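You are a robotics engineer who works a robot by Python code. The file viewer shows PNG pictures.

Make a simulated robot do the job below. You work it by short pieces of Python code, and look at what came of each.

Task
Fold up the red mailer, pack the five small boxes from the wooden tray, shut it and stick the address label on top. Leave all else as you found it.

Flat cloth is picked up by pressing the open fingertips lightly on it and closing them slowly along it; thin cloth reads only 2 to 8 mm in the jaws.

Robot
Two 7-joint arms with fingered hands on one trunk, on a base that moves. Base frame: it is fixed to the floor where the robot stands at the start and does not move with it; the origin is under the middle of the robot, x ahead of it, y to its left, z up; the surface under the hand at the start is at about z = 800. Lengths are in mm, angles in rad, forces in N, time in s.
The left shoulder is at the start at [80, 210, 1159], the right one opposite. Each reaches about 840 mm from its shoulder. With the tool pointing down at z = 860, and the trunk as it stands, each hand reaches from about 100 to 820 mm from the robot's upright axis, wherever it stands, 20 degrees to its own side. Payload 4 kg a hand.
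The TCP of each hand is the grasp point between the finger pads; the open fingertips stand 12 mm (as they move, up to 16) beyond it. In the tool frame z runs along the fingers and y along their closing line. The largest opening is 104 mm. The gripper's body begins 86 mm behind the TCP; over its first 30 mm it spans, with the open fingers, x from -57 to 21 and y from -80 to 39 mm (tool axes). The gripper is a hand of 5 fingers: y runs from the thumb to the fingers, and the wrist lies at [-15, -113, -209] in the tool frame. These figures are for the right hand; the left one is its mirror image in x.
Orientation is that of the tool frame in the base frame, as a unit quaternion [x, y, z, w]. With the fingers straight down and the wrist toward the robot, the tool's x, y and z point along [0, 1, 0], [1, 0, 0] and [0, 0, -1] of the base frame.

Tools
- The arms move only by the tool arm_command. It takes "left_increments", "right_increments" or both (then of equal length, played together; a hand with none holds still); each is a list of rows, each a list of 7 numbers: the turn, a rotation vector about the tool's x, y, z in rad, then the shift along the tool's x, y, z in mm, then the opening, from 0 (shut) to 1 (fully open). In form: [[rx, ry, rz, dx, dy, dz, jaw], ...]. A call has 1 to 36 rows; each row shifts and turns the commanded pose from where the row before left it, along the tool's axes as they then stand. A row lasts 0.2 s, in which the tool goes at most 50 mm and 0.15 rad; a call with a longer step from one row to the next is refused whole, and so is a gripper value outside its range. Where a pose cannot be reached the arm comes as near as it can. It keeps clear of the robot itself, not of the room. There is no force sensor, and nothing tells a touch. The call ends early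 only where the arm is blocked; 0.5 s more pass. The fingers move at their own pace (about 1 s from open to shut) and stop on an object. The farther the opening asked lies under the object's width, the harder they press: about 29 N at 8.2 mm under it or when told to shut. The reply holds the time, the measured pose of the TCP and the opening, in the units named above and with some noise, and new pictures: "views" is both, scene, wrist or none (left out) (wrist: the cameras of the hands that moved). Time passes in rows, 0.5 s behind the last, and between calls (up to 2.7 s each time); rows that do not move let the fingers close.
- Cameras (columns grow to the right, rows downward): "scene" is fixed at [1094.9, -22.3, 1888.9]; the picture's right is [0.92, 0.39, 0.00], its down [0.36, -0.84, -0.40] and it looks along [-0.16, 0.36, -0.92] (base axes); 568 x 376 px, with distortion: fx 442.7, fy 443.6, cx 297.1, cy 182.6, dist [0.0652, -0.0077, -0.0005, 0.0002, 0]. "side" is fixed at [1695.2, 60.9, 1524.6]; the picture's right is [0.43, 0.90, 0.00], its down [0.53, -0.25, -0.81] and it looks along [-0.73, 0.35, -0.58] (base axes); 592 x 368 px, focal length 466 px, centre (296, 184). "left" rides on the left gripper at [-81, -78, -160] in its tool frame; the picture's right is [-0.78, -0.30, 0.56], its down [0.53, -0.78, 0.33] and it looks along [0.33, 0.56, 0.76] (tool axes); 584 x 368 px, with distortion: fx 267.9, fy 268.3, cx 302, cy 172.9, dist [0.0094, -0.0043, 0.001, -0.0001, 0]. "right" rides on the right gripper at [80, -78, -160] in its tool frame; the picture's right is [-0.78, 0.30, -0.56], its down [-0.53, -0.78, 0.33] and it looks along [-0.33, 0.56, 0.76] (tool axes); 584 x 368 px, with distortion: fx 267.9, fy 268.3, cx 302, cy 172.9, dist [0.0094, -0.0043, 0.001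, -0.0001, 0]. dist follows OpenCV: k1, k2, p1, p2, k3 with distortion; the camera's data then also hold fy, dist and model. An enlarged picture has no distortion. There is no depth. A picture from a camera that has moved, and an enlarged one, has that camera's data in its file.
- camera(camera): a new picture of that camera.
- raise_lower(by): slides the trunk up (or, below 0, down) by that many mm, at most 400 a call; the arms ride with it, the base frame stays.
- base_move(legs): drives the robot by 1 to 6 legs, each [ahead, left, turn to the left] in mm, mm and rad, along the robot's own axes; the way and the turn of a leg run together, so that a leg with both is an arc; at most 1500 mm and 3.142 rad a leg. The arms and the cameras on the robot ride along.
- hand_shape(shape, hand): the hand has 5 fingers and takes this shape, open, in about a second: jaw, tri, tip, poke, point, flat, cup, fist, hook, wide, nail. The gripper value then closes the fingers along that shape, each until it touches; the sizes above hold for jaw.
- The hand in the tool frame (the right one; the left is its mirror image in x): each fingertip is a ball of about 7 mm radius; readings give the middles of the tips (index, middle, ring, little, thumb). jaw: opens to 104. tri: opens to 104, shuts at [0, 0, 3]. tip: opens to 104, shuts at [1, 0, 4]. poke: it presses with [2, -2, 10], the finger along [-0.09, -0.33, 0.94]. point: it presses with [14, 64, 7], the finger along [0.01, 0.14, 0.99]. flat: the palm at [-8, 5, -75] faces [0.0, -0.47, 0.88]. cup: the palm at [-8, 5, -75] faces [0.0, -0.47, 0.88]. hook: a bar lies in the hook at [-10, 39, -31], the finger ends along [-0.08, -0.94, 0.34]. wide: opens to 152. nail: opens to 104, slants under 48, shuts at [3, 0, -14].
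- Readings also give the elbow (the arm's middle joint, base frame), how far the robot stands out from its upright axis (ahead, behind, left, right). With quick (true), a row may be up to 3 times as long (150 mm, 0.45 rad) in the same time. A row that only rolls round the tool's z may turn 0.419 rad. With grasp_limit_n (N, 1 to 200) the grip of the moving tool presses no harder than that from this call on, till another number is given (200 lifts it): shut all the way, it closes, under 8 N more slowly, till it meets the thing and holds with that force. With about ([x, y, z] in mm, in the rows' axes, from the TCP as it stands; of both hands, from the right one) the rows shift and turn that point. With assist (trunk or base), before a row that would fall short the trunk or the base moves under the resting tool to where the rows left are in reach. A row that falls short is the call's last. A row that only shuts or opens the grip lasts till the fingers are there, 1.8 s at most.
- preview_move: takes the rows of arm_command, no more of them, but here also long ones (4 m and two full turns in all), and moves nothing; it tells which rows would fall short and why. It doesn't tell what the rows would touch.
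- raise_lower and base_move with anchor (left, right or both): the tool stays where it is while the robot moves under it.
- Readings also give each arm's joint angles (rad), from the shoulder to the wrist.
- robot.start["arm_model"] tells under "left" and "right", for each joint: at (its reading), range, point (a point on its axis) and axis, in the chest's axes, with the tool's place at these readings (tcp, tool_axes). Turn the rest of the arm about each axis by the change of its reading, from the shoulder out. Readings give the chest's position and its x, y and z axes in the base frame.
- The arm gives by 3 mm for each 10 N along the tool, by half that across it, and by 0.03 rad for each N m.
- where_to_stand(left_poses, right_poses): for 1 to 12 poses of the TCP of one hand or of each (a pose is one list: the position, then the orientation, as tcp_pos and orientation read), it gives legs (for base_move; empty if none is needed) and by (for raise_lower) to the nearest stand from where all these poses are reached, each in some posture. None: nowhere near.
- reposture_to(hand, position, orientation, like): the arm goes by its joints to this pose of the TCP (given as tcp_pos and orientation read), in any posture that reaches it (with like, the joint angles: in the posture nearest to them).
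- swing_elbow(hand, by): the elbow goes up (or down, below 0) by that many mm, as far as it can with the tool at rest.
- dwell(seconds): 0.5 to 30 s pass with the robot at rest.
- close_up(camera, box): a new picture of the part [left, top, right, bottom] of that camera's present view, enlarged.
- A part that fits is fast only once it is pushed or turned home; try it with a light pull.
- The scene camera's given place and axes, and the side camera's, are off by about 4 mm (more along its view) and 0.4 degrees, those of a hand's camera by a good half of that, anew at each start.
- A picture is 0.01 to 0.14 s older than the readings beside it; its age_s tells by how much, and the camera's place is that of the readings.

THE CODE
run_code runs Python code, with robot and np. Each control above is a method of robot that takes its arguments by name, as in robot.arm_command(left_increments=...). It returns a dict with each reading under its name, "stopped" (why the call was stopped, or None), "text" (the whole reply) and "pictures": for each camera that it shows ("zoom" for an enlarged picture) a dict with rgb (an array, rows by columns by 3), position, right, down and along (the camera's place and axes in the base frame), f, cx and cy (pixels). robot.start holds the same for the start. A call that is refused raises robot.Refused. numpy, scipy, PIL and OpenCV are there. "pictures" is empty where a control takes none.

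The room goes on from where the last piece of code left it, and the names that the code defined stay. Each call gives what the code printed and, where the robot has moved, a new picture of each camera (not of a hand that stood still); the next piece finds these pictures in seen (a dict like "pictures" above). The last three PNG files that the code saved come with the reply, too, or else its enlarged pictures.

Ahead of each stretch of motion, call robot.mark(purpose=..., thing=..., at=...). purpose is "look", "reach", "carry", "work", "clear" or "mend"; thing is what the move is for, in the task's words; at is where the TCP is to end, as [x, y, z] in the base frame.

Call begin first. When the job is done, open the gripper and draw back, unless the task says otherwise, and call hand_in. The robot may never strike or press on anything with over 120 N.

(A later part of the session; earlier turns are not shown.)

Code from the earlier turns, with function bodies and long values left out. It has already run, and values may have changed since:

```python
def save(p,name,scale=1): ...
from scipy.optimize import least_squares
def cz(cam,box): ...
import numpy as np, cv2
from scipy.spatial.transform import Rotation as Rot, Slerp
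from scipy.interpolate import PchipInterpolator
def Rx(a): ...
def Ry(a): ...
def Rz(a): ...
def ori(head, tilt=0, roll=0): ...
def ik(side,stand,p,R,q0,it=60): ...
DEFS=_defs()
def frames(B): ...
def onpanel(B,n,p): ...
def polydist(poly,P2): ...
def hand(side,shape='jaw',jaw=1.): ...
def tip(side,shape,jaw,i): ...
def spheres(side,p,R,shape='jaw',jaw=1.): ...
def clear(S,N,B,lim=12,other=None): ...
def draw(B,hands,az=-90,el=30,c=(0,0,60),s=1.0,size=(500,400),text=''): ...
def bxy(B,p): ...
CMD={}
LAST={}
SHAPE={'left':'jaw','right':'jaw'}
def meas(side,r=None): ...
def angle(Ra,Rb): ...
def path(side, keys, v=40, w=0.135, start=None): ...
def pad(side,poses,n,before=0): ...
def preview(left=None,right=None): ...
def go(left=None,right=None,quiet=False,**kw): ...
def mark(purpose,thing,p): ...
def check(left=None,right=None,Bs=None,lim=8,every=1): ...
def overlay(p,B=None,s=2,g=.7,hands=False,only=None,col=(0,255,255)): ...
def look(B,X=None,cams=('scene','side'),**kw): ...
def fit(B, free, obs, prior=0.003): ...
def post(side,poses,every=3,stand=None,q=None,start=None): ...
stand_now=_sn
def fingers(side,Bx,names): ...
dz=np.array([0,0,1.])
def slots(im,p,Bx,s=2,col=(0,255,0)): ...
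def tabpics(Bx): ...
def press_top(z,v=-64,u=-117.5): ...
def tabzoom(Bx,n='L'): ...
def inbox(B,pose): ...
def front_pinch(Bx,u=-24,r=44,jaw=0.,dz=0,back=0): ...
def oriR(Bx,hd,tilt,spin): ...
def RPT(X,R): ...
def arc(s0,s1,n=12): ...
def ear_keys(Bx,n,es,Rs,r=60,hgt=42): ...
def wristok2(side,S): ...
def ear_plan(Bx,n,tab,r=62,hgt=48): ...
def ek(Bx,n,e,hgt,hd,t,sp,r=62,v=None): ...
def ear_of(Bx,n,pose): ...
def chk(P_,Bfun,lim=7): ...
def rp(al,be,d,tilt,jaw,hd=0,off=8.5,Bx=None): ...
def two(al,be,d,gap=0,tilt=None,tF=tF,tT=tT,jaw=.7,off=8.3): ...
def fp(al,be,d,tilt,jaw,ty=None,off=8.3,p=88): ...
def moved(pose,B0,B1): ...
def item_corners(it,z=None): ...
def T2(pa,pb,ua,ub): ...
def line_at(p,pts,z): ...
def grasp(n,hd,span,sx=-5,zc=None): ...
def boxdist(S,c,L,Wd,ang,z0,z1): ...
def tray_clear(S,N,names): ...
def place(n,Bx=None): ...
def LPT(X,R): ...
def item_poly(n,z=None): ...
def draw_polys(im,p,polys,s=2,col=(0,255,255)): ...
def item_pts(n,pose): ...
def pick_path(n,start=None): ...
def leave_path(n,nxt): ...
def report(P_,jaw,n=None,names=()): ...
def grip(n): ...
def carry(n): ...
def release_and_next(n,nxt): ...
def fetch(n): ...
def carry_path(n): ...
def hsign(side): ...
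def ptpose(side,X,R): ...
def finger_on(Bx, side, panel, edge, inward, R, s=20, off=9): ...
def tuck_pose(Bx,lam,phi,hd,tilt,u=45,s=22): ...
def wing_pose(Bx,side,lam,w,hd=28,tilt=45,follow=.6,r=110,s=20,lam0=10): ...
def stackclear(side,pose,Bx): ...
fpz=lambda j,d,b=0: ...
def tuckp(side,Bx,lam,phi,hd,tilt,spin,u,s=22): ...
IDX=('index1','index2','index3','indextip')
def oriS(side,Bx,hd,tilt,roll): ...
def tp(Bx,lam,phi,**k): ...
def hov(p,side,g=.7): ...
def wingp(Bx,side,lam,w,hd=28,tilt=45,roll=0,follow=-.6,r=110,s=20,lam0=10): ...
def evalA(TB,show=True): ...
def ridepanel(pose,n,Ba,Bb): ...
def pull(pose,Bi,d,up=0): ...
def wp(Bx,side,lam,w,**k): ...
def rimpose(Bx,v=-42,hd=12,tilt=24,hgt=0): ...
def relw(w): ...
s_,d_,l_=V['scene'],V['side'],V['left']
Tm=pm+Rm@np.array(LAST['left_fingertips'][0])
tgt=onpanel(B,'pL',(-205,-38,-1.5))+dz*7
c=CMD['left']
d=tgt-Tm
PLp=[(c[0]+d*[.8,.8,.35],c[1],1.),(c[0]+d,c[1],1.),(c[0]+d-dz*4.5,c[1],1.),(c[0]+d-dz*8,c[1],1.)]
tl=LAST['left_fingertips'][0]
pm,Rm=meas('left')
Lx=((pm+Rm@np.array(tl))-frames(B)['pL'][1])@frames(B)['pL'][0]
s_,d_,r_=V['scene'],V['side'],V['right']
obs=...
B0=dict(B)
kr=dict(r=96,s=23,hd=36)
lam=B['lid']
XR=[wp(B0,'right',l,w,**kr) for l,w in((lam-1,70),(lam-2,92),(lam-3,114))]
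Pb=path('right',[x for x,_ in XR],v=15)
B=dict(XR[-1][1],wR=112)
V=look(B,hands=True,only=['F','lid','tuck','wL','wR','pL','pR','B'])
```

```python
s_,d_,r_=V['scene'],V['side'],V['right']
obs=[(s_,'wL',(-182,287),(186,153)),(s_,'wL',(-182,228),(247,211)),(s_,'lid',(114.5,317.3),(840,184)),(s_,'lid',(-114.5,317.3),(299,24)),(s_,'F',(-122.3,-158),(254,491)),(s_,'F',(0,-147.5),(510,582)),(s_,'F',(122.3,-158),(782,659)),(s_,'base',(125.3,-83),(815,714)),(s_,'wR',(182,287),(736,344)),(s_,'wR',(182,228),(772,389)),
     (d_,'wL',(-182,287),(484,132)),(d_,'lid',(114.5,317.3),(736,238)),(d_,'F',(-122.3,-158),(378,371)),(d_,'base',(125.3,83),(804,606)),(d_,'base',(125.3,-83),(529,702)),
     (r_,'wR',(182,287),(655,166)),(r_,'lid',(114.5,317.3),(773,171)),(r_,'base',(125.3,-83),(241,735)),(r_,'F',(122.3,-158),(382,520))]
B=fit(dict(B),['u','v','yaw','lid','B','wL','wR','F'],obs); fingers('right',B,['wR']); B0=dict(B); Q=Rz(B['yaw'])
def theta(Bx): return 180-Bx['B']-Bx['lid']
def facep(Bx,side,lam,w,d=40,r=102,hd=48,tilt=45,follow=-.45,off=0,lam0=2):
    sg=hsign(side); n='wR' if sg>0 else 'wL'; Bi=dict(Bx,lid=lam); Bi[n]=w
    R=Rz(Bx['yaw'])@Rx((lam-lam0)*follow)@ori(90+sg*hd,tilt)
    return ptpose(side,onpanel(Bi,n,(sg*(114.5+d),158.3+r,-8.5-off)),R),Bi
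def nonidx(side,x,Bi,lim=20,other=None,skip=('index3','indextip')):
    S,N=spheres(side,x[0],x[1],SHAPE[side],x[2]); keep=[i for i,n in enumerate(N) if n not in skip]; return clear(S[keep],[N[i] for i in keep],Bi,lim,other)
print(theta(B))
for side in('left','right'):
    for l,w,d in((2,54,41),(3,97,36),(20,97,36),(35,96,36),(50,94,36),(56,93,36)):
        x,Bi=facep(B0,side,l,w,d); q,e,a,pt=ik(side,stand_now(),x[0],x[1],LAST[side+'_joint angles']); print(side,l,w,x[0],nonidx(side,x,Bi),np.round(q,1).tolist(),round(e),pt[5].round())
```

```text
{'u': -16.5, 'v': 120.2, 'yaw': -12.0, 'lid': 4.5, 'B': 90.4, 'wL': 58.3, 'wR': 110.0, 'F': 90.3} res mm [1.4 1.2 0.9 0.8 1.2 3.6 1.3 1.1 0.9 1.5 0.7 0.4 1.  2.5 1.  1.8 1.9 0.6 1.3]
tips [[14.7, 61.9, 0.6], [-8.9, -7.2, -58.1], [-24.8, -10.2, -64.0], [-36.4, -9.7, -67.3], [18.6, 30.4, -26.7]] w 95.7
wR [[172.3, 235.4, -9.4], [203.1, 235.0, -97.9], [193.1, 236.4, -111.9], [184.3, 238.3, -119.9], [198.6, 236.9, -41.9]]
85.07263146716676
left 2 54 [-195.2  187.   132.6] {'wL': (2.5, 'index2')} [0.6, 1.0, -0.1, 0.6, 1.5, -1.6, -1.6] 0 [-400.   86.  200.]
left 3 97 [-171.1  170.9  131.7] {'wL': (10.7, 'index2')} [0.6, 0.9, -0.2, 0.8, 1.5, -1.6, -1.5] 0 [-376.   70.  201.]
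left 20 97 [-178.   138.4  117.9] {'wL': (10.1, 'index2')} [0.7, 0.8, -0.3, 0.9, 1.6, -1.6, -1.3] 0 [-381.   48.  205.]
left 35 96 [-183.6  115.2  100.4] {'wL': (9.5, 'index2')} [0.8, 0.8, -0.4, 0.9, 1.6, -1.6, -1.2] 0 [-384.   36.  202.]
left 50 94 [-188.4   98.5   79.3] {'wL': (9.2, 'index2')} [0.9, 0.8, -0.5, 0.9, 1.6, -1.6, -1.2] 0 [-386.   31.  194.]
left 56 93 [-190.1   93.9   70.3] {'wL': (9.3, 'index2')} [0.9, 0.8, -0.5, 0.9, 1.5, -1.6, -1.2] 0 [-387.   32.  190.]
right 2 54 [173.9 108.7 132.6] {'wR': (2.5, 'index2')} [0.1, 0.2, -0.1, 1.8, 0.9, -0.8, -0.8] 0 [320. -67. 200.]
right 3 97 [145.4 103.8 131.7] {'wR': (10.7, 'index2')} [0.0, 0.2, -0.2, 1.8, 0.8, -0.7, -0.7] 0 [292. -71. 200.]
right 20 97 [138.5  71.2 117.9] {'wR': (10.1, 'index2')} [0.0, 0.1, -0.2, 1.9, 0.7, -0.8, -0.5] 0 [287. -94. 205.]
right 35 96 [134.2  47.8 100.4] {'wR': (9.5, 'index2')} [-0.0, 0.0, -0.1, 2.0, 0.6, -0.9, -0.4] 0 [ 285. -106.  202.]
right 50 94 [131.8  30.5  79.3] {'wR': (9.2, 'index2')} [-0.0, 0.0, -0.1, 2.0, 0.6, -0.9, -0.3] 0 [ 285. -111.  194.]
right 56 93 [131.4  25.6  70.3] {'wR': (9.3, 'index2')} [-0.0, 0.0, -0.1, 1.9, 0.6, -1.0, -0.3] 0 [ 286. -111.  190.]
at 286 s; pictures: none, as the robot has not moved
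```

```python
xr=CMD['right']
def relr(w): x=ridepanel(xr,'wR',B0,dict(B0,wR=w)); return x[0]+x[1]@tip('right','point',1,0)
Bq=dict(B0,wR=52,lid=3.5)
hr,_=facep(Bq,'right',3.5,52,41,102,hd=47,off=7); hl,_=facep(Bq,'left',3.5,58,41,102,hd=43,off=7)
sl=lambda A_,B_,f:Slerp([0,1],Rot.from_matrix([A_,B_]))(f).as_matrix()
PRx=path('right',[(*LPT(relr(85),xr[1])[:0],*RPT(relr(85),xr[1]),22),(*RPT(relr(60),sl(xr[1],hr[1],.3)),22),(*RPT(relr(45)+dz*6,sl(xr[1],hr[1],.65)),16),(*hr,14)])
xl=CMD['left']; Tl=xl[0]+xl[1]@tip('left','point',1,0)
PLx=path('left',[(*LPT(Tl+Q@[-3,0,22],xl[1]),18),(*LPT(bxy(B,[-172,-12,148]),sl(xl[1],hl[1],.55)),36),(*LPT(bxy(B,[-170,30,174]),hl[1]),32),(*hl,18)])
n=max(len(PRx),len(PLx)+2); PLx=pad('left',PLx,n,2); print(len(PRx),len(PLx))
check(PLx[3:],None,Bq,lim=12); check(None,PRx[3:],Bq,lim=8); preview(PLx,PRx)
mark('reach','red mailer wings',hl[0]); go(PLx,PRx)
B=dict(Bq)
V=look(B,hands=True,only=['F','lid','tuck','wL','wR','pL','pR','B'])
V['left']=cz('left',[0,0,583,367]); V['right']=cz('right',[0,0,583,367])
save(np.vstack([overlay(V[k],B,g=.6,hands=True,only=['lid','tuck','wL','wR']) for k in('left','right')]),'c.png')
fingers('left',B,['wL']); fingers('right',B,['wR'])
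```

```text
6 9
5 left [-198.3  182.3  132.1] {'wL': (7.2, 'indextip')}
0 right [182.   94.1 112.6] {'wR': (4.2, 'indextip')}
1 right [181.7 101.5 120.9] {'wR': (6.1, 'indextip')}
2 right [180.2 108.8 132.3] {'wR': (7.0, 'indextip')}
9 rows: every row is in reach
left at [-198.2  181.9  133. ] off [ 0.1 -0.4  0.9] rot 0.005 w 96.0 q [0.58, 0.9, 0.11, 0.76, 1.34, -1.62, -1.48] elbow [-213.  -176.5  157.1]
right at [180.7 107.5 133.9] off [ 0.5 -1.3  1.6] rot 0.003 w 0.1 q [0.05, 0.16, -0.07, 1.86, 0.86, -0.82, -0.74] elbow [ 330.5 -333.6   58.2]
clock 288.3 stand [ 114.2 -438.6   90.1   -0.8]
tips [[-13.3, 63.2, -0.2], [9.4, -7.2, -57.2], [24.4, -9.9, -62.7], [37.0, -9.8, -67.1], [-18.4, 30.6, -27.0]] w 96.0
wL [[-156.5, 259.6, -16.5], [-240.9, 253.9, -56.0], [-243.6, 255.4, -71.9], [-243.9, 258.0, -85.0], [-198.9, 258.2, -19.5]]
tips [[14.0, 62.7, -0.1], [-8.9, -7.2, -58.1], [-24.8, -10.2, -64.0], [-36.4, -9.7, -67.3], [18.6, 30.4, -26.7]] w 0.1
wR [[158.0, 259.8, -15.8], [244.3, 255.1, -52.0], [247.9, 256.5, -68.8], [247.9, 258.6, -80.6], [200.1, 258.4, -17.5]]
at 288 s; pictures: scene, right, left, side, a.png, b.png, c.png
```

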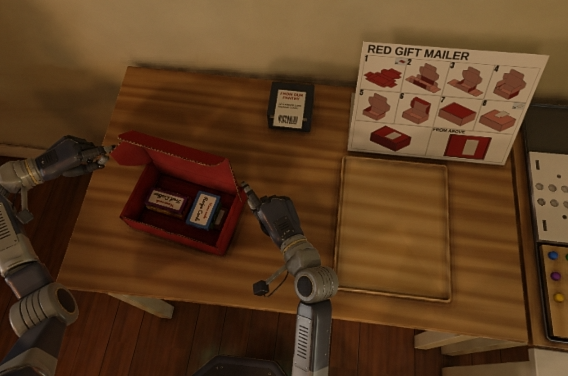

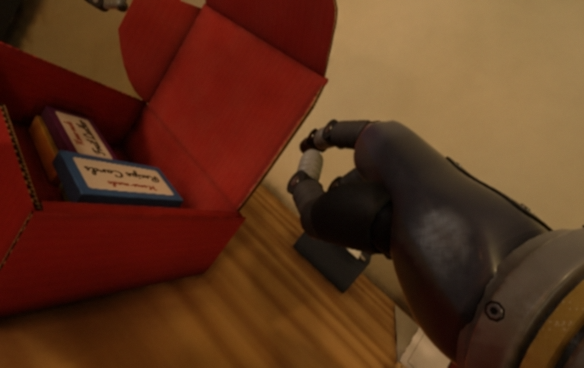

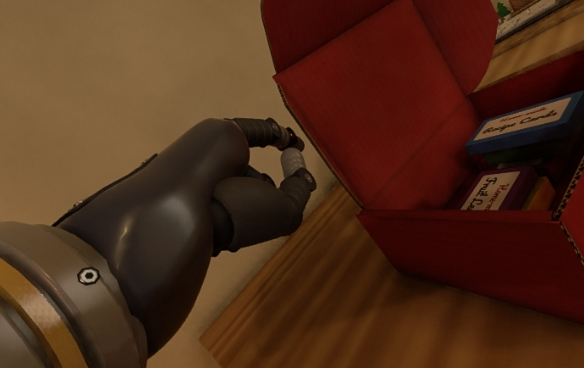

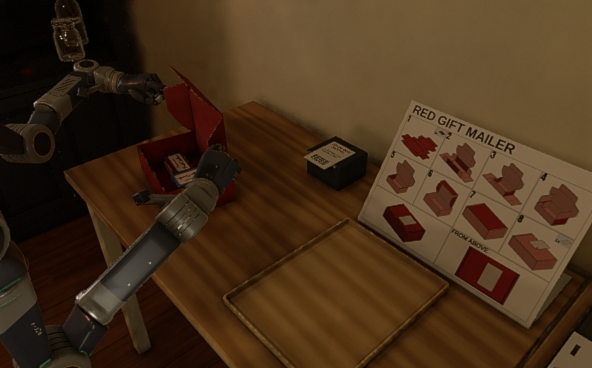

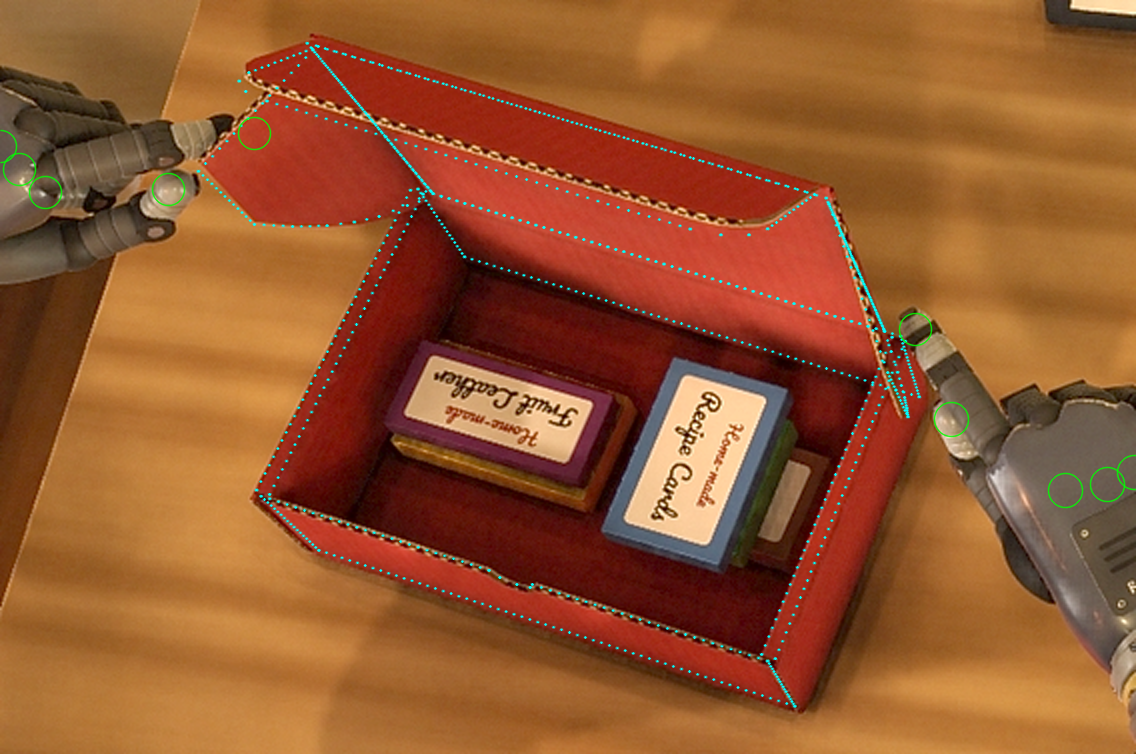

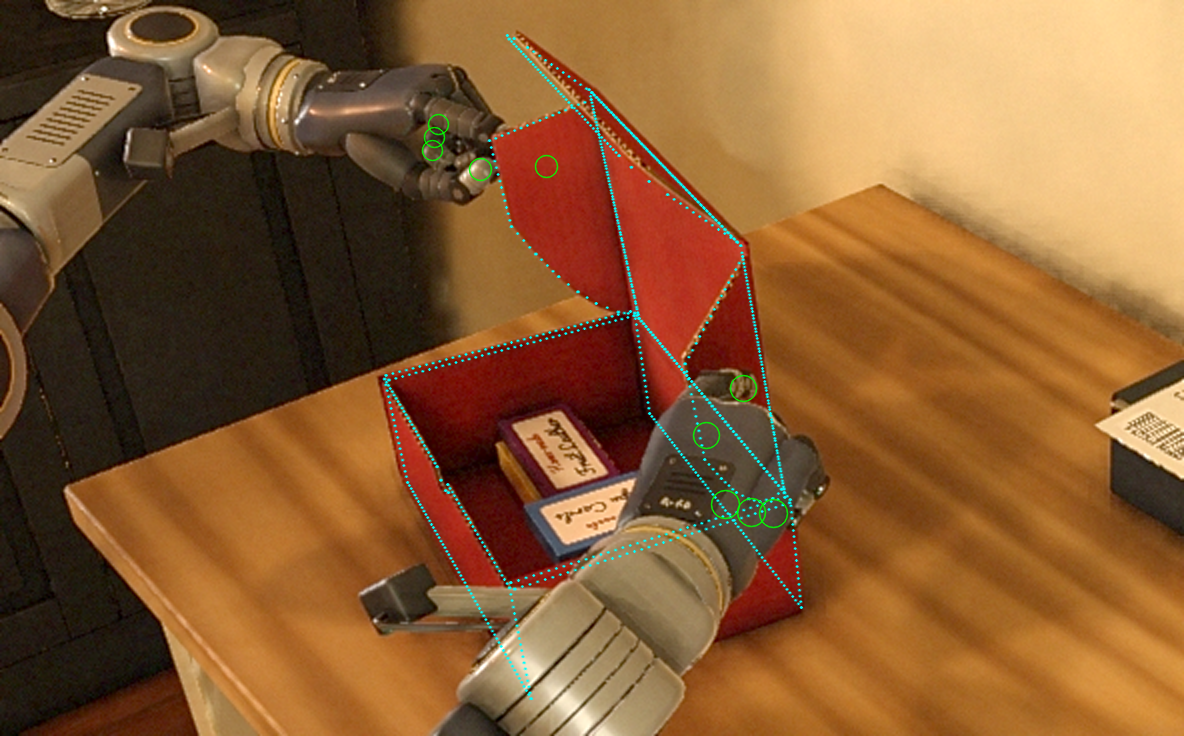

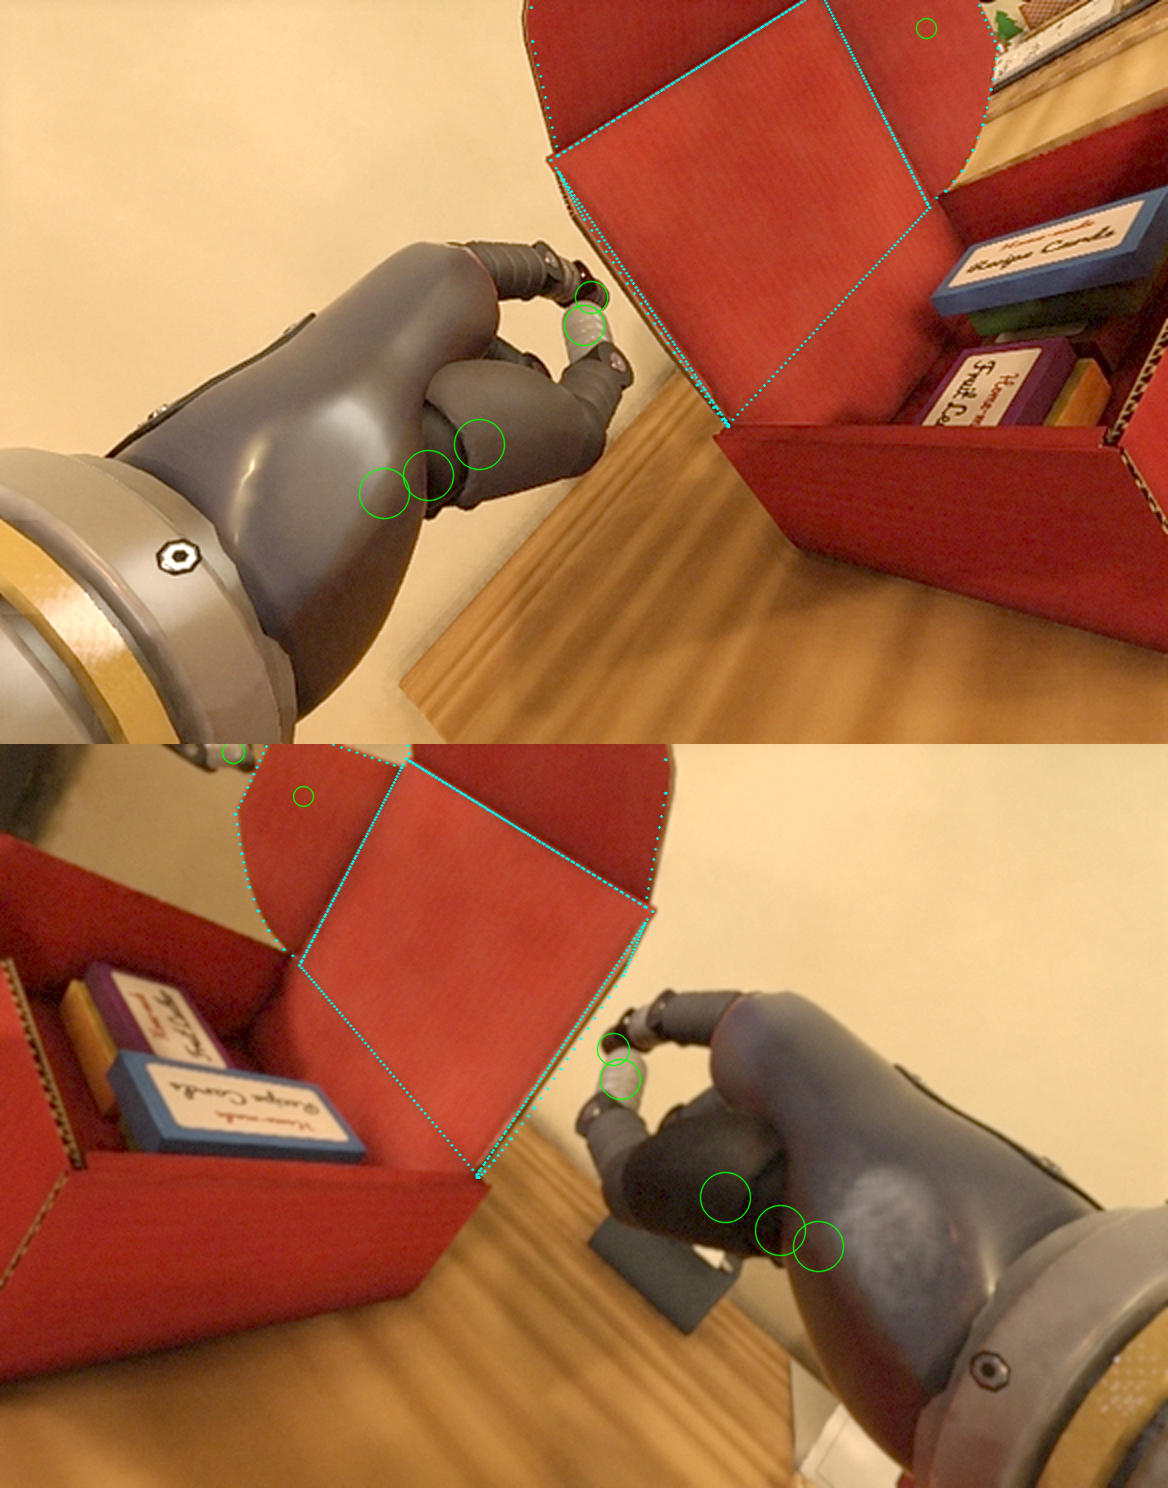

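```python
B=dict(B,lid=2.6,wR=55,tuck=38.5); B0=dict(B)
def both(l,w,d,Bx=None):
    Bx=Bx or B0
    return facep(Bx,'left',l,w+(1.5 if w<70 else 0),d,102,hd=43)[0],facep(Bx,'right',l,w-(1.5 if w<70 else 0),d,102,hd=47)[0]
T2_=[(2.6,56.5,41),(4,78,39),(7,100,36.5),(13,101,36),(20,101,36)]
XX=[both(*t) for t in T2_]; sp=[8,11,11,11,12]
PL_=path('left',[(*x[0],s) for x,s in zip(XX,sp)]); PR_=path('right',[(*x[1],s) for x,s in zip(XX,sp)]); print(len(PL_),len(PR_))
def resample(P,start,n):
    A=[start]+P; t=np.linspace(0,1,len(A)); ts=np.linspace(0,1,n+1)[1:]
    Ps=PchipInterpolator(t,np.array([a[0] for a in A]))(ts); Rs=Slerp(t,Rot.from_matrix([a[1] for a in A]))(ts).as_matrix(); J=np.interp(ts,t,[a[2] for a in A])
    return [(Ps[i],Rs[i],float(J[i])) for i in range(n)]
n=max(len(PL_),len(PR_)); PL_=resample(PL_,CMD['left'],n); PR_=resample(PR_,CMD['right'],n)
mark('work','red mailer wings and lid',PR_[-1][0]); go(PL_,PR_)
B=dict(B0,lid=20,wL=98,wR=98)
V=look(B,hands=True,only=['F','lid','tuck','wL','wR','pL','pR','B'])
V['left']=cz('left',[0,0,583,367]); V['right']=cz('right',[0,0,583,367])
save(np.vstack([overlay(V[k],B,g=.6,hands=True,only=['lid','tuck','wL','wR']) for k in('left','right')]),'c.png')
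fingers('left',B,['wL']); fingers('right',B,['wR'])
```

```text
6 7
left at [-174.9  132.7  118.2] off [-0.5 -1.  -0.2] rot 0.005 w 0.1 q [0.6, 0.73, 0.06, 1.06, 1.31, -1.67, -1.26] elbow [-195.1 -209.1  121. ]
right at [135.6  68.9 120.1] off [ 0.1 -2.1  2.1] rot 0.002 w 0.1 q [-0.06, 0.09, -0.13, 1.94, 0.62, -0.81, -0.45] elbow [ 333.1 -360.8   56.2]
clock 290.3 stand [ 114.2 -438.6   90.1   -2. ]
tips [[-14.5, 62.6, -0.2], [9.4, -7.2, -57.2], [24.4, -9.9, -62.7], [37.0, -9.8, -67.1], [-18.4, 30.6, -27.0]] w 0.1
wL [[-153.8, 259.3, -8.2], [-190.3, 274.7, -92.5], [-182.1, 273.5, -106.5], [-173.5, 273.2, -116.7], [-180.8, 271.8, -37.6]]
tips [[14.2, 62.1, -0.2], [-8.9, -7.2, -58.1], [-24.8, -10.2, -64.0], [-36.4, -9.7, -67.3], [18.6, 30.4, -26.7]] w 0.1
wR [[154.0, 261.4, -8.9], [185.3, 275.5, -95.5], [175.8, 273.8, -109.8], [167.0, 272.7, -118.0], [179.2, 273.1, -39.7]]
at 290 s; pictures: scene, right, left, side, a.png, b.png, c.png
```

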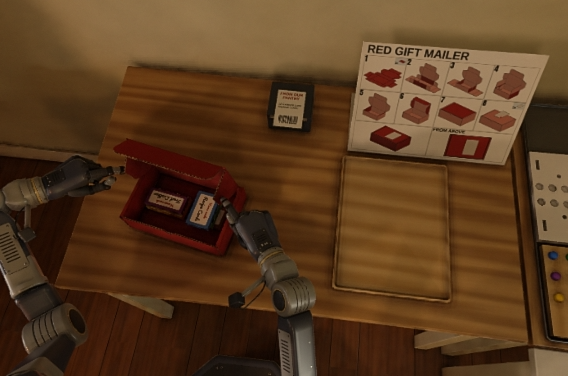

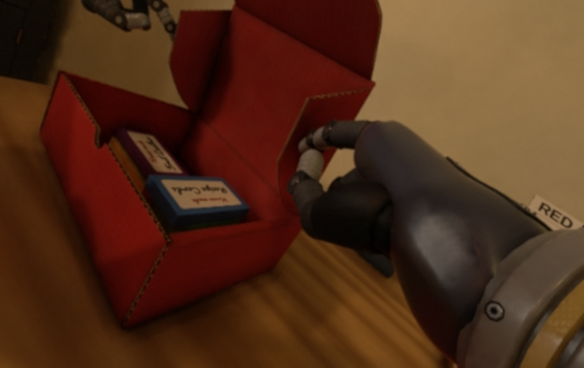

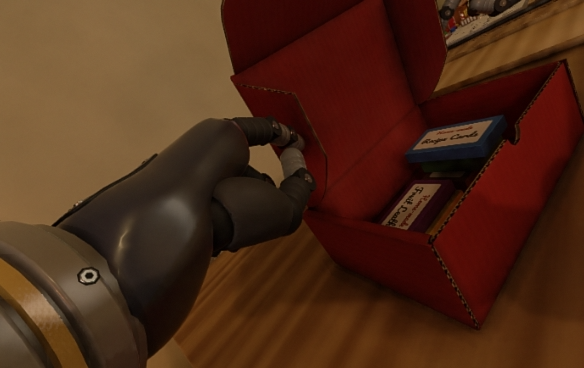

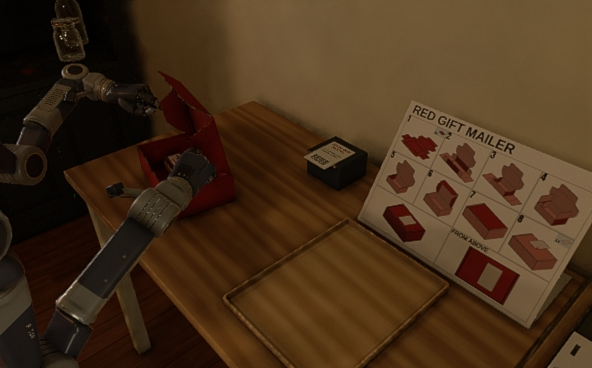

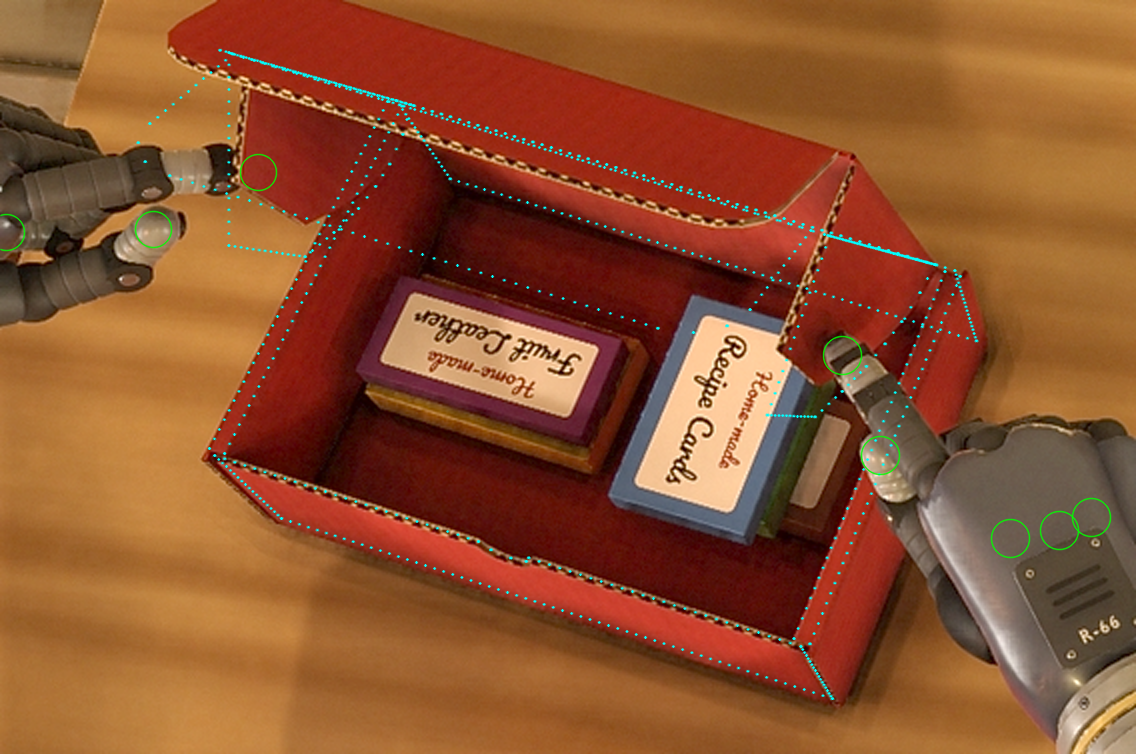

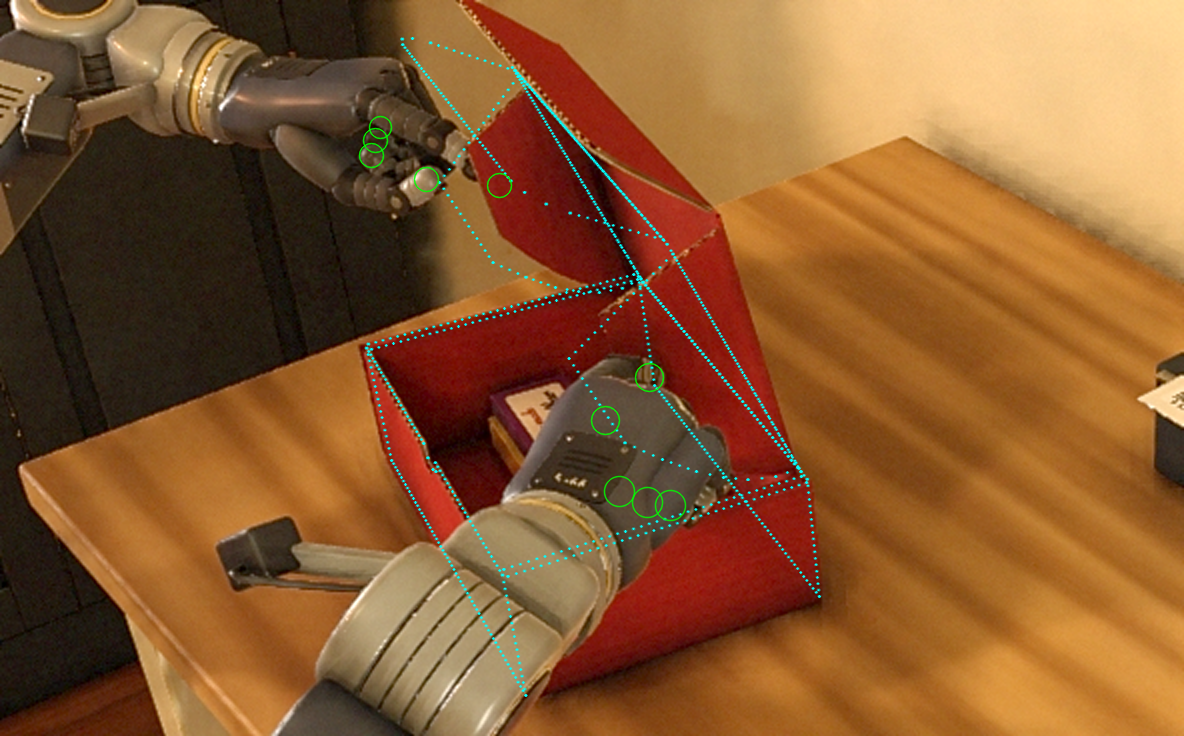

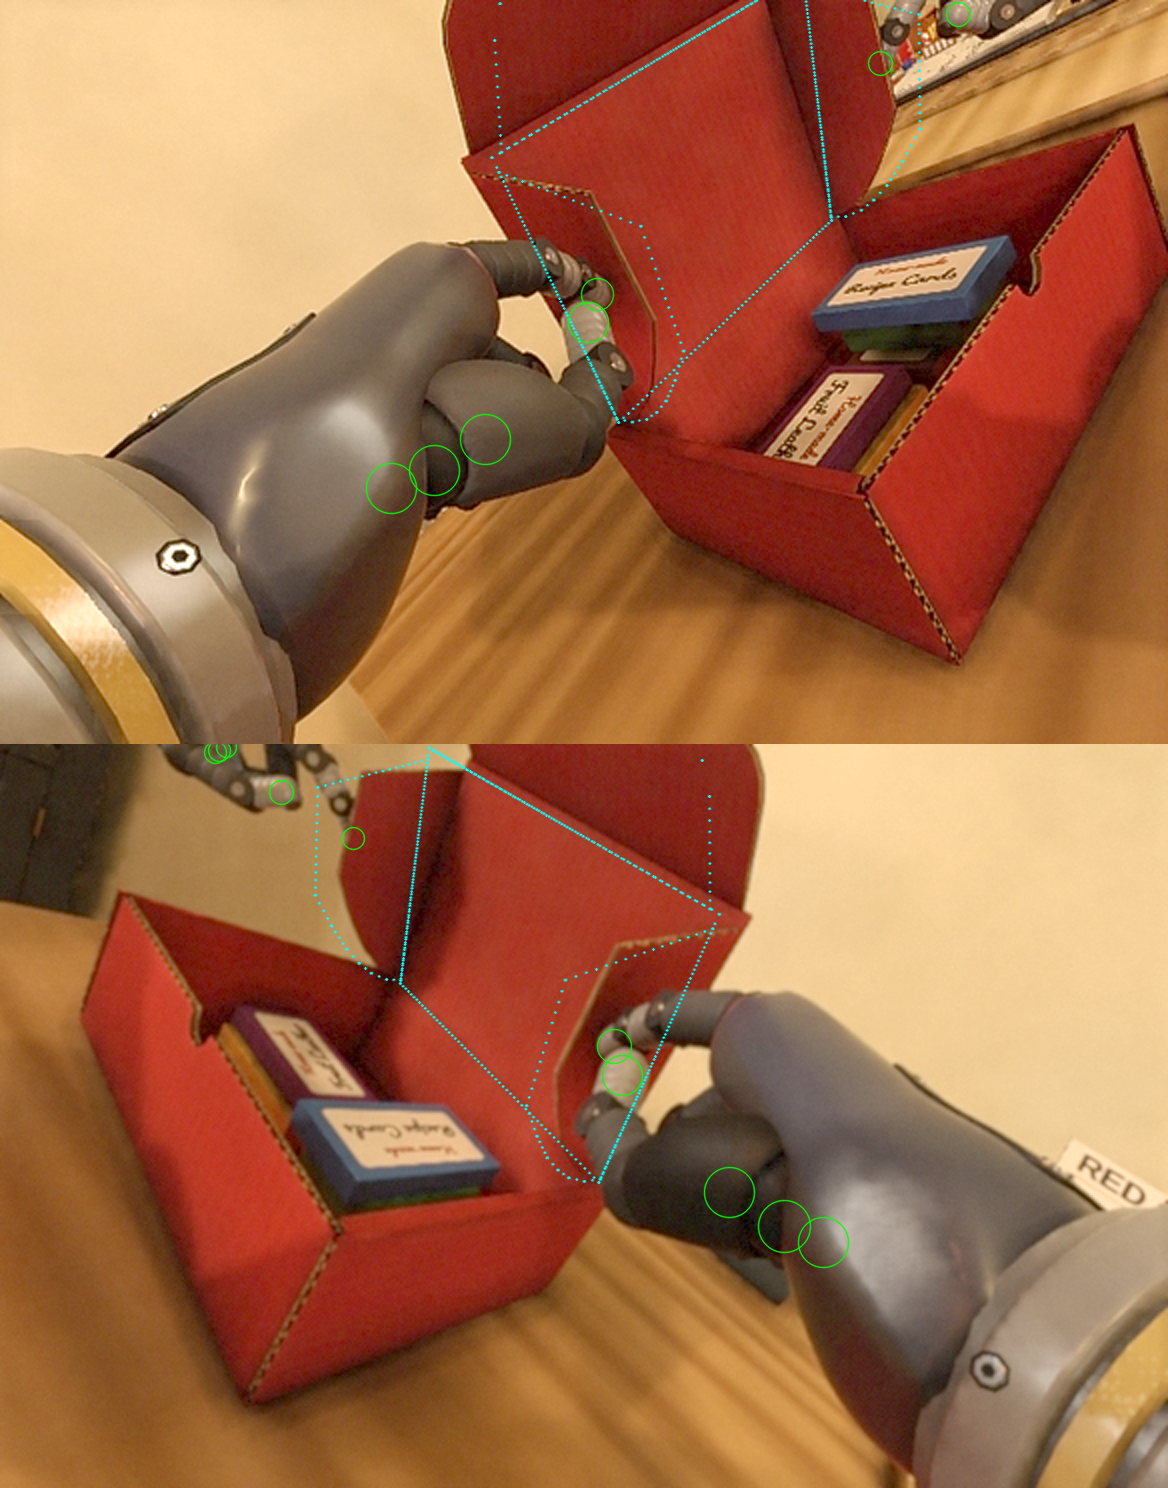

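```python
s_,d_,l_,r_=V['scene'],V['side'],V['left'],V['right']
obs=[(s_,'wL',(-182,228),(306,222)),(s_,'lid',(114.5,317.3),(853,155)),(s_,'F',(-122.3,-158),(213,458)),(s_,'F',(0,-147.5),(502,560)),(s_,'F',(122.3,-158),(803,645)),(s_,'base',(125.3,-83),(838,705)),(s_,'wR',(182,287),(780,350)),(s_,'wR',(182,228),(819,384)),
     (d_,'lid',(114.5,317.3),(718,214)),(d_,'lid',(-114.5,317.3),(560,44)),(d_,'F',(-122.3,-158),(364,347)),(d_,'base',(125.3,83),(818,601)),(d_,'wL',(-182,228),(500,236)),(d_,'wR',(182,287),(601,316)),
     (l_,'lid',(-114.5,317.3),(462,160)),(l_,'wL',(-182,287),(590,191)),(l_,'wL',(-182,228),(656,322)),(r_,'lid',(114.5,317.3),(750,916-744+8)),(r_,'wR',(182,287),(617,944-744+8))]
obs=obs[:-2]+[(r_,'lid',(114.5,317.3),(750,916-744)),(r_,'wR',(182,287),(617,944-744))]
print(V['left']['rgb'].shape)
B=fit(dict(B,lid=10),['u','v','yaw','lid','B','wL','wR','F'],obs); fingers('left',B,['wL']); fingers('right',B,['wR']); B0=dict(B); print(theta(B))
WP=DEFS[[d[0] for d in DEFS].index('wR')][4]; LP=DEFS[3][4]
def corner(Bx,side,lam,w,R,ri,gap=0.):
    # index on the lid's back at ri, some other part on the wing at angle w
    sg=hsign(side); n='wR' if sg>0 else 'wL'; Bi=dict(Bx,lid=lam); Bi[n]=w; T=frames(Bi); Rl,tl=T['lid']; Rw,tw=T[n]
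    S,N=hand(side,'point',1.); isi=np.array([k.startswith('index') for k in N]); wp_=DEFS[[d[0] for d in DEFS].index(n)][4]
    S=S.copy(); S[np.array([k in('thumb3','thumbtip') for k in N]),3]=9
    t0=tip(side,'point',1,0); X0=(S[:,:3]-t0)@R.T
    def dist(q):
        Tt=Rl@np.array([sg*q[0],158.3+ri,q[1]])+tl; X=X0+Tt
        L=(X[isi]-tl)@Rl; di=np.hypot(polydist(LP,L[:,:2]),L[:,2])*np.where((L[:,2]>0)&(polydist(LP,L[:,:2])<1e-6),-1,1)-S[isi,3]-1.5
        M=(X[~isi]-tw)@Rw; pd=polydist(wp_,M[:,:2]); dw=np.hypot(pd,M[:,2])*np.where((M[:,2]>0)&(pd<1e-6),-1,1)-S[~isi,3]-1.5
        return Tt,di,dw,L,M
    s=least_squares(lambda q:[dist(q)[1].min()-gap,dist(q)[2].min()],[104,-16.],diff_step=1e-3,max_nfev=25)
    Tt,di,dw,L,M=dist(s.x); i=di.argmin(); j=dw.argmin(); Ni=[k for k,b in zip(N,isi) if not b]
    c=L[i]; nv=np.array([max(abs(c[0])-114.5,0),-c[2]]); nv/=np.linalg.norm(nv)
    return ptpose(side,Tt,R),Bi,dict(err=round(float(abs(s.fun).max()),1),tipu=round(s.x[0],1),tipn=round(-s.x[1],1),fwd=round(nv[1],2),rc=round(c[1]-158.3),part=Ni[j],d=round(abs(M[j,0])-114.5),r=round(M[j,1]-158.3))
def oriC(side,Bx,alpha,down,roll):
    # finger: alpha inward from straight ahead, 'down' below level; roll 0 palm down, 90 thumb up
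    sg=hsign(side); return Rz(Bx['yaw'])@Rz(90+sg*alpha)@Ry(down)@Rx(sg*roll)@ori(0,82)
R=oriC('right',dict(B,yaw=0),80,0,90); print(R@[0,.14,.99],R[:,0],R[:,1])
for al,dn,ro in((80,0,90),(80,15,70),(75,20,60),(80,25,50),(85,30,45),(70,25,60),(70,10,75),(85,15,60)):
    R=oriC('right',B,al,dn,ro); print((al,dn,ro),'turn',round(np.degrees(angle(R,CMD['right'][1]))))
    for th,ri in((80,132),(62,124),(46,116)):
        x,Bi,inf=corner(B0,'right',180-B0['B']-th,97,R,ri); S,N=spheres('right',x[0],x[1],'point',1); c=clear(S,N,Bi,15); [c.pop(k,None) for k in('lid','wR')]
        print('   ',th,inf,'wrist',(x[0]+x[1]@[-15,-113,-209]).round(),c)
```

```text
(372, 584, 3)
{'u': -17.0, 'v': 118.2, 'yaw': -11.9, 'lid': 8.8, 'B': 90.7, 'wL': 99.3, 'wR': 97.3, 'F': 91.2} res mm [1.3 1.1 0.4 2.7 1.6 1.9 0.3 0.8 0.7 1.3 0.6 1.9 1.2 0.6 1.2 0.6 1.3 1.5 2.4]
tips [[-14.5, 62.6, -0.2], [9.4, -7.2, -57.2], [24.4, -9.9, -62.7], [37.0, -9.8, -67.1], [-18.4, 30.6, -27.0]] w 0.1
wL [[-169.6, 249.4, -11.6], [-206.2, 255.4, -97.1], [-197.6, 255.4, -110.8], [-188.8, 256.5, -120.9], [-197.7, 255.8, -41.9]]
tips [[14.2, 62.1, -0.2], [-8.9, -7.2, -58.1], [-24.8, -10.2, -64.0], [-36.4, -9.7, -67.3], [18.6, 30.4, -26.7]] w 0.1
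wR [[170.7, 251.4, -10.6], [204.9, 257.0, -97.2], [195.4, 256.8, -111.5], [186.7, 257.2, -119.9], [198.0, 257.3, -41.4]]
80.57733969006571
[-1.   0.2  0. ] [-0. -0.  1.] [0. 1. 0.]
(80, 0, 90) turn 84
    80 {'err': 0.0, 'tipu': np.float64(98.4), 'tipn': np.float64(12.3), 'fwd': np.float64(0.98), 'rc': 132, 'part': 'thumb3', 'd': 28, 'r': 145} wrist [253. -57. 182.] {}
    62 {'err': 0.0, 'tipu': np.float64(98.6), 'tipn': np.float64(12.0), 'fwd': np.float64(0.98), 'rc': 125, 'part': 'thumb3', 'd': 22, 'r': 149} wrist [245. -93. 165.] {}
    46 {'err': 0.0, 'tipu': np.float64(100.0), 'tipn': np.float64(11.2), 'fwd': np.float64(0.94), 'rc': 118, 'part': 'thumb3', 'd': 15, 'r': 149} wrist [ 242. -118.  141.] {'tuck': (8.7, 'thumb2')}
(80, 15, 70) turn 60
    80 {'err': 0.0, 'tipu': np.float64(99.6), 'tipn': np.float64(11.2), 'fwd': np.float64(0.97), 'rc': 137, 'part': 'thumb2', 'd': 45, 'r': 139} wrist [272. -46. 195.] {}
    62 {'err': 0.0, 'tipu': np.float64(97.6), 'tipn': np.float64(9.8), 'fwd': np.float64(1.0), 'rc': 129, 'part': 'thumb3', 'd': 26, 'r': 144} wrist [262. -82. 177.] {}
    46 {'err': 0.0, 'tipu': np.float64(98.3), 'tipn': np.float64(8.5), 'fwd': np.float64(1.0), 'rc': 116, 'part': 'thumb3', 'd': 21, 'r': 146} wrist [ 258. -106.  153.] {}
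(75, 20, 60) turn 49
    80 {'err': 0.0, 'tipu': np.float64(101.0), 'tipn': np.float64(12.0), 'fwd': np.float64(0.95), 'rc': 139, 'part': 'thumb2', 'd': 45, 'r': 133} wrist [269. -49. 197.] {'tuck': (14.1, 'index2')}
    62 {'err': 0.0, 'tipu': np.float64(99.8), 'tipn': np.float64(10.1), 'fwd': np.float64(0.98), 'rc': 131, 'part': 'thumb2', 'd': 44, 'r': 143} wrist [259. -86. 179.] {}
    46 {'err': 0.0, 'tipu': np.float64(99.3), 'tipn': np.float64(8.5), 'fwd': np.float64(1.0), 'rc': 116, 'part': 'thumb3', 'd': 31, 'r': 146} wrist [ 254. -111.  154.] {}
(80, 25, 50) turn 39
    80 {'err': 0.0, 'tipu': np.float64(92.8), 'tipn': np.float64(12.9), 'fwd': np.float64(0.97), 'rc': 143, 'part': 'thumbtip', 'd': 17, 'r': 136} wrist [293. -16. 202.] {'tuck': (10.3, 'index2')}
    62 {'err': 0.0, 'tipu': np.float64(92.7), 'tipn': np.float64(9.4), 'fwd': np.float64(0.97), 'rc': 135, 'part': 'thumbtip', 'd': 18, 'r': 137} wrist [285. -55. 184.] {}
    46 {'err': 0.0, 'tipu': np.float64(93.2), 'tipn': np.float64(8.5), 'fwd': np.float64(1.0), 'rc': 116, 'part': 'thumbtip', 'd': 14, 'r': 137} wrist [280. -79. 159.] {}
(85, 30, 45) turn 34
    80 {'err': 0.0, 'tipu': np.float64(89.2), 'tipn': np.float64(10.5), 'fwd': np.float64(1.0), 'rc': 144, 'part': 'thumbtip', 'd': 15, 'r': 136} wrist [311.  10. 218.] {'tuck': (7.7, 'index2')}
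    62 {'err': 0.0, 'tipu': np.float64(89.2), 'tipn': np.float64(8.5), 'fwd': np.float64(1.0), 'rc': 124, 'part': 'thumbtip', 'd': 15, 'r': 136} wrist [303. -28. 199.] {'tuck': (14.9, 'index2')}
    46 {'err': 0.0, 'tipu': np.float64(89.8), 'tipn': np.float64(8.5), 'fwd': np.float64(1.0), 'rc': 116, 'part': 'thumbtip', 'd': 10, 'r': 135} wrist [299. -51. 175.] {}
(70, 25, 60) turn 47
    80 {'err': 0.0, 'tipu': np.float64(105.2), 'tipn': np.float64(11.2), 'fwd': np.float64(0.76), 'rc': 140, 'part': 'thumb2', 'd': 47, 'r': 136} wrist [253. -65. 218.] {'tuck': (13.4, 'index2')}
    62 {'err': 0.0, 'tipu': np.float64(102.2), 'tipn': np.float64(10.1), 'fwd': np.float64(0.94), 'rc': 133, 'part': 'thumb3', 'd': 36, 'r': 145} wrist [ 243. -101.  201.] {}
    46 {'err': 0.0, 'tipu': np.float64(102.8), 'tipn': np.float64(8.5), 'fwd': np.float64(1.0), 'rc': 116, 'part': 'thumb3', 'd': 23, 'r': 147} wrist [ 238. -126.  176.] {}
(70, 10, 75) turn 68
    80 {'err': 0.0, 'tipu': np.float64(109.8), 'tipn': np.float64(10.8), 'fwd': np.float64(0.91), 'rc': 134, 'part': 'thumb2', 'd': 48, 'r': 141} wrist [236. -79. 185.] {}
    62 {'err': 0.0, 'tipu': np.float64(105.3), 'tipn': np.float64(10.9), 'fwd': np.float64(1.0), 'rc': 127, 'part': 'thumb3', 'd': 29, 'r': 146} wrist [ 224. -113.  168.] {}
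    46 {'err': 0.0, 'tipu': np.float64(106.2), 'tipn': np.float64(10.1), 'fwd': np.float64(1.0), 'rc': 119, 'part': 'thumb3', 'd': 22, 'r': 149} wrist [ 220. -138.  144.] {}
(85, 15, 60) turn 52
    80 {'err': 0.0, 'tipu': np.float64(92.6), 'tipn': np.float64(11.3), 'fwd': np.float64(0.92), 'rc': 138, 'part': 'thumb2', 'd': 42, 'r': 129} wrist [293. -14. 175.] {'tuck': (14.4, 'index2')}
    62 {'err': 0.0, 'tipu': np.float64(92.6), 'tipn': np.float64(9.3), 'fwd': np.float64(0.92), 'rc': 131, 'part': 'thumb2', 'd': 42, 'r': 138} wrist [285. -52. 157.] {}
    46 {'err': 0.0, 'tipu': np.float64(92.7), 'tipn': np.float64(8.5), 'fwd': np.float64(1.0), 'rc': 116, 'part': 'thumb3', 'd': 30, 'r': 141} wrist [280. -76. 132.] {}
at 290 s; pictures: none, as the robot has not moved
```

```python
CO=(75,20,60); FOL=.45
def Rc(side,Bx,th): return Rz(Bx['yaw'])@Rx((72-th)*FOL)@Rz(-Bx['yaw'])@oriC(side,Bx,*CO)
def cpose(Bx,side,th,w,ri,gap=0): return corner(Bx,side,180-Bx['B']-th,w,Rc(side,Bx,th),ri,gap)
Bq=dict(B0,lid=180-B0['B']-86,wL=58,wR=55); Q=Rz(B0['yaw']); PP={}; CC={}
for side in('left','right'):
    sg=hsign(side); n='wR' if sg>0 else 'wL'
    for th,ri in((86,122),(75,121),(62,119),(46,116),(40,115)):
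        x,Bi,inf=cpose(B0,side,th,97,ri); S,N=spheres(side,x[0],x[1],'point',1); c=clear(S,N,Bi,22); [c.pop(k,None) for k in('lid',n)]
        print(side,th,{k:(v if isinstance(v,str) else float(v)) for k,v in inf.items()},'wrist',(x[0]+x[1]@[-15*sg,-113,-209]).round(),c)
    xc=cpose(B0,side,86,97,122,6)[0]
    for D in(36,40,44,48): print('  ',D,clear(*spheres(side,xc[0]+Q@[sg*D,0,0],xc[1],'point',1),Bq,15))
    pre=(xc[0]+Q@[sg*46,0,0],xc[1],1.); x0=CMD[side]
    def rel(w): x=ridepanel(x0,n,B0,dict(B0,lid=Bq['lid'],**{n:w})); return x[0]+x[1]@tip(side,'point',1,0)
    K=[(*ptpose(side,rel(74),sl(x0[1],pre[1],.2)),20),(*ptpose(side,rel(44)+dz*8,sl(x0[1],pre[1],.55)),22),(*pre,24)]
    PP[side]=path(side,K); CC[side]=xc
n=max(len(v) for v in PP.values()); PP={s:resample(v,CMD[s],n) for s,v in PP.items()}; print(n)
check(PP['left'][2:],PP['right'][2:],Bq,lim=8)
full={s:PP[s]+path(s,[CC[s]]+[cpose(B0,s,th,97,ri)[0] for th,ri in((75,121),(62,119),(46,116))],start=PP[s][-1],v=25) for s in PP}
for s in full: post(s,full[s],every=4)
preview(full['left'],full['right'])
Bi=dict(B0,lid=180-B0['B']-62,wL=97,wR=97); H=[spheres(s,*cpose(B0,s,62,97,119)[0][:2],'point',1) for s in('left','right')]
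save(np.hstack([draw(Bi,H,az=-102,el=89,c=(-17,60,100),s=1,size=(720,460)),draw(Bi,H[1:],az=-12,el=0,c=(0,60,140),s=1.2,size=(520,460))]),'a.png')
```

```text
left 86 {'err': 0.0, 'tipu': 101.0, 'tipn': 12.0, 'fwd': 0.95, 'rc': 129.0, 'part': 'thumb2', 'd': 45.0, 'r': 123.0} wrist [-343.   94.  206.] {}
left 75 {'err': 0.0, 'tipu': 101.0, 'tipn': 11.3, 'fwd': 0.95, 'rc': 128.0, 'part': 'thumb2', 'd': 45.0, 'r': 128.0} wrist [-348.   71.  188.] {}
left 62 {'err': 0.0, 'tipu': 101.0, 'tipn': 10.4, 'fwd': 0.95, 'rc': 126.0, 'part': 'thumb2', 'd': 45.0, 'r': 133.0} wrist [-353.   47.  161.] {}
left 46 {'err': 0.0, 'tipu': 101.1, 'tipn': 9.2, 'fwd': 0.94, 'rc': 123.0, 'part': 'thumb2', 'd': 43.0, 'r': 139.0} wrist [-358.   25.  119.] {}
left 40 {'err': 0.0, 'tipu': 101.0, 'tipn': 8.9, 'fwd': 1.0, 'rc': 119.0, 'part': 'thumb2', 'd': 42.0, 'r': 141.0} wrist [-359.   20.  102.] {}
   36 {'wL': (3.5, 'thumb2')}
   40 {'wL': (6.9, 'thumb2')}
   44 {'wL': (10.3, 'thumb2')}
   48 {'wL': (13.7, 'thumb2')}
right 86 {'err': 0.0, 'tipu': 101.0, 'tipn': 12.0, 'fwd': 0.95, 'rc': 129.0, 'part': 'thumb2', 'd': 45.0, 'r': 123.0} wrist [271. -36. 206.] {}
right 75 {'err': 0.0, 'tipu': 101.0, 'tipn': 11.3, 'fwd': 0.95, 'rc': 128.0, 'part': 'thumb2', 'd': 45.0, 'r': 128.0} wrist [266. -59. 188.] {}
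right 62 {'err': 0.0, 'tipu': 101.0, 'tipn': 10.4, 'fwd': 0.95, 'rc': 126.0, 'part': 'thumb2', 'd': 45.0, 'r': 133.0} wrist [262. -83. 161.] {}
right 46 {'err': 0.0, 'tipu': 101.1, 'tipn': 9.2, 'fwd': 0.94, 'rc': 123.0, 'part': 'thumb2', 'd': 43.0, 'r': 139.0} wrist [ 257. -105.  119.] {}
right 40 {'err': 0.0, 'tipu': 101.0, 'tipn': 8.9, 'fwd': 1.0, 'rc': 119.0, 'part': 'thumb2', 'd': 42.0, 'r': 141.0} wrist [ 256. -110.  102.] {}
   36 {'wR': (0.6, 'thumb2')}
   40 {'wR': (3.9, 'thumb2')}
   44 {'wR': (7.1, 'thumb2')}
   48 {'wR': (10.4, 'thumb2')}
7
0 left [-194.7  151.   130.1] {'wL': (5.5, 'indextip')}
0 right [159.6  76.8 129.5] {'wR': (2.2, 'indextip')}
  left 0 [0.6, 0.81, 0.06, 0.92, 1.31, -1.68, -1.19] elbow [-208. -192.  137.] wrist [-385.   42.  207.] err 0.0
  left 4 [0.59, 1.02, 0.08, 0.54, 1.32, -1.7, -0.83] elbow [-230. -157.  184.] wrist [-409.   84.  201.] err 0.0
  left 8 [0.45, 0.92, 0.11, 0.73, 1.35, -1.63, -0.45] elbow [-192. -156.  162.] wrist [-343.  100.  207.] err 0.0
  left 12 [0.5, 0.66, 0.2, 0.88, 1.5, -1.74, -0.8] elbow [-172. -211.  109.] wrist [-358.   25.  119.] err 0.0
  right 0 [-0.01, 0.09, -0.09, 1.92, 0.73, -0.85, -0.42] elbow [ 327. -352.   56.] wrist [299. -91. 204.] err 0.0
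  right 4 [0.03, 0.15, -0.02, 1.84, 0.93, -0.89, -0.06] elbow [ 327. -336.   57.] wrist [329. -70. 198.] err 0.0
  right 8 [-0.11, 0.3, -0.06, 1.7, 0.79, -0.75, 0.34] elbow [ 319. -291.   64.] wrist [274. -30. 207.] err 0.0
  right 12 [-0.13, -0.04, -0.12, 1.74, 1.4, -0.41, -0.56] elbow [ 332. -390.   58.] wrist [ 257. -105.  119.] err 0.0
13 rows: every row is in reach
at 290 s; pictures: scene, side, a.png
```

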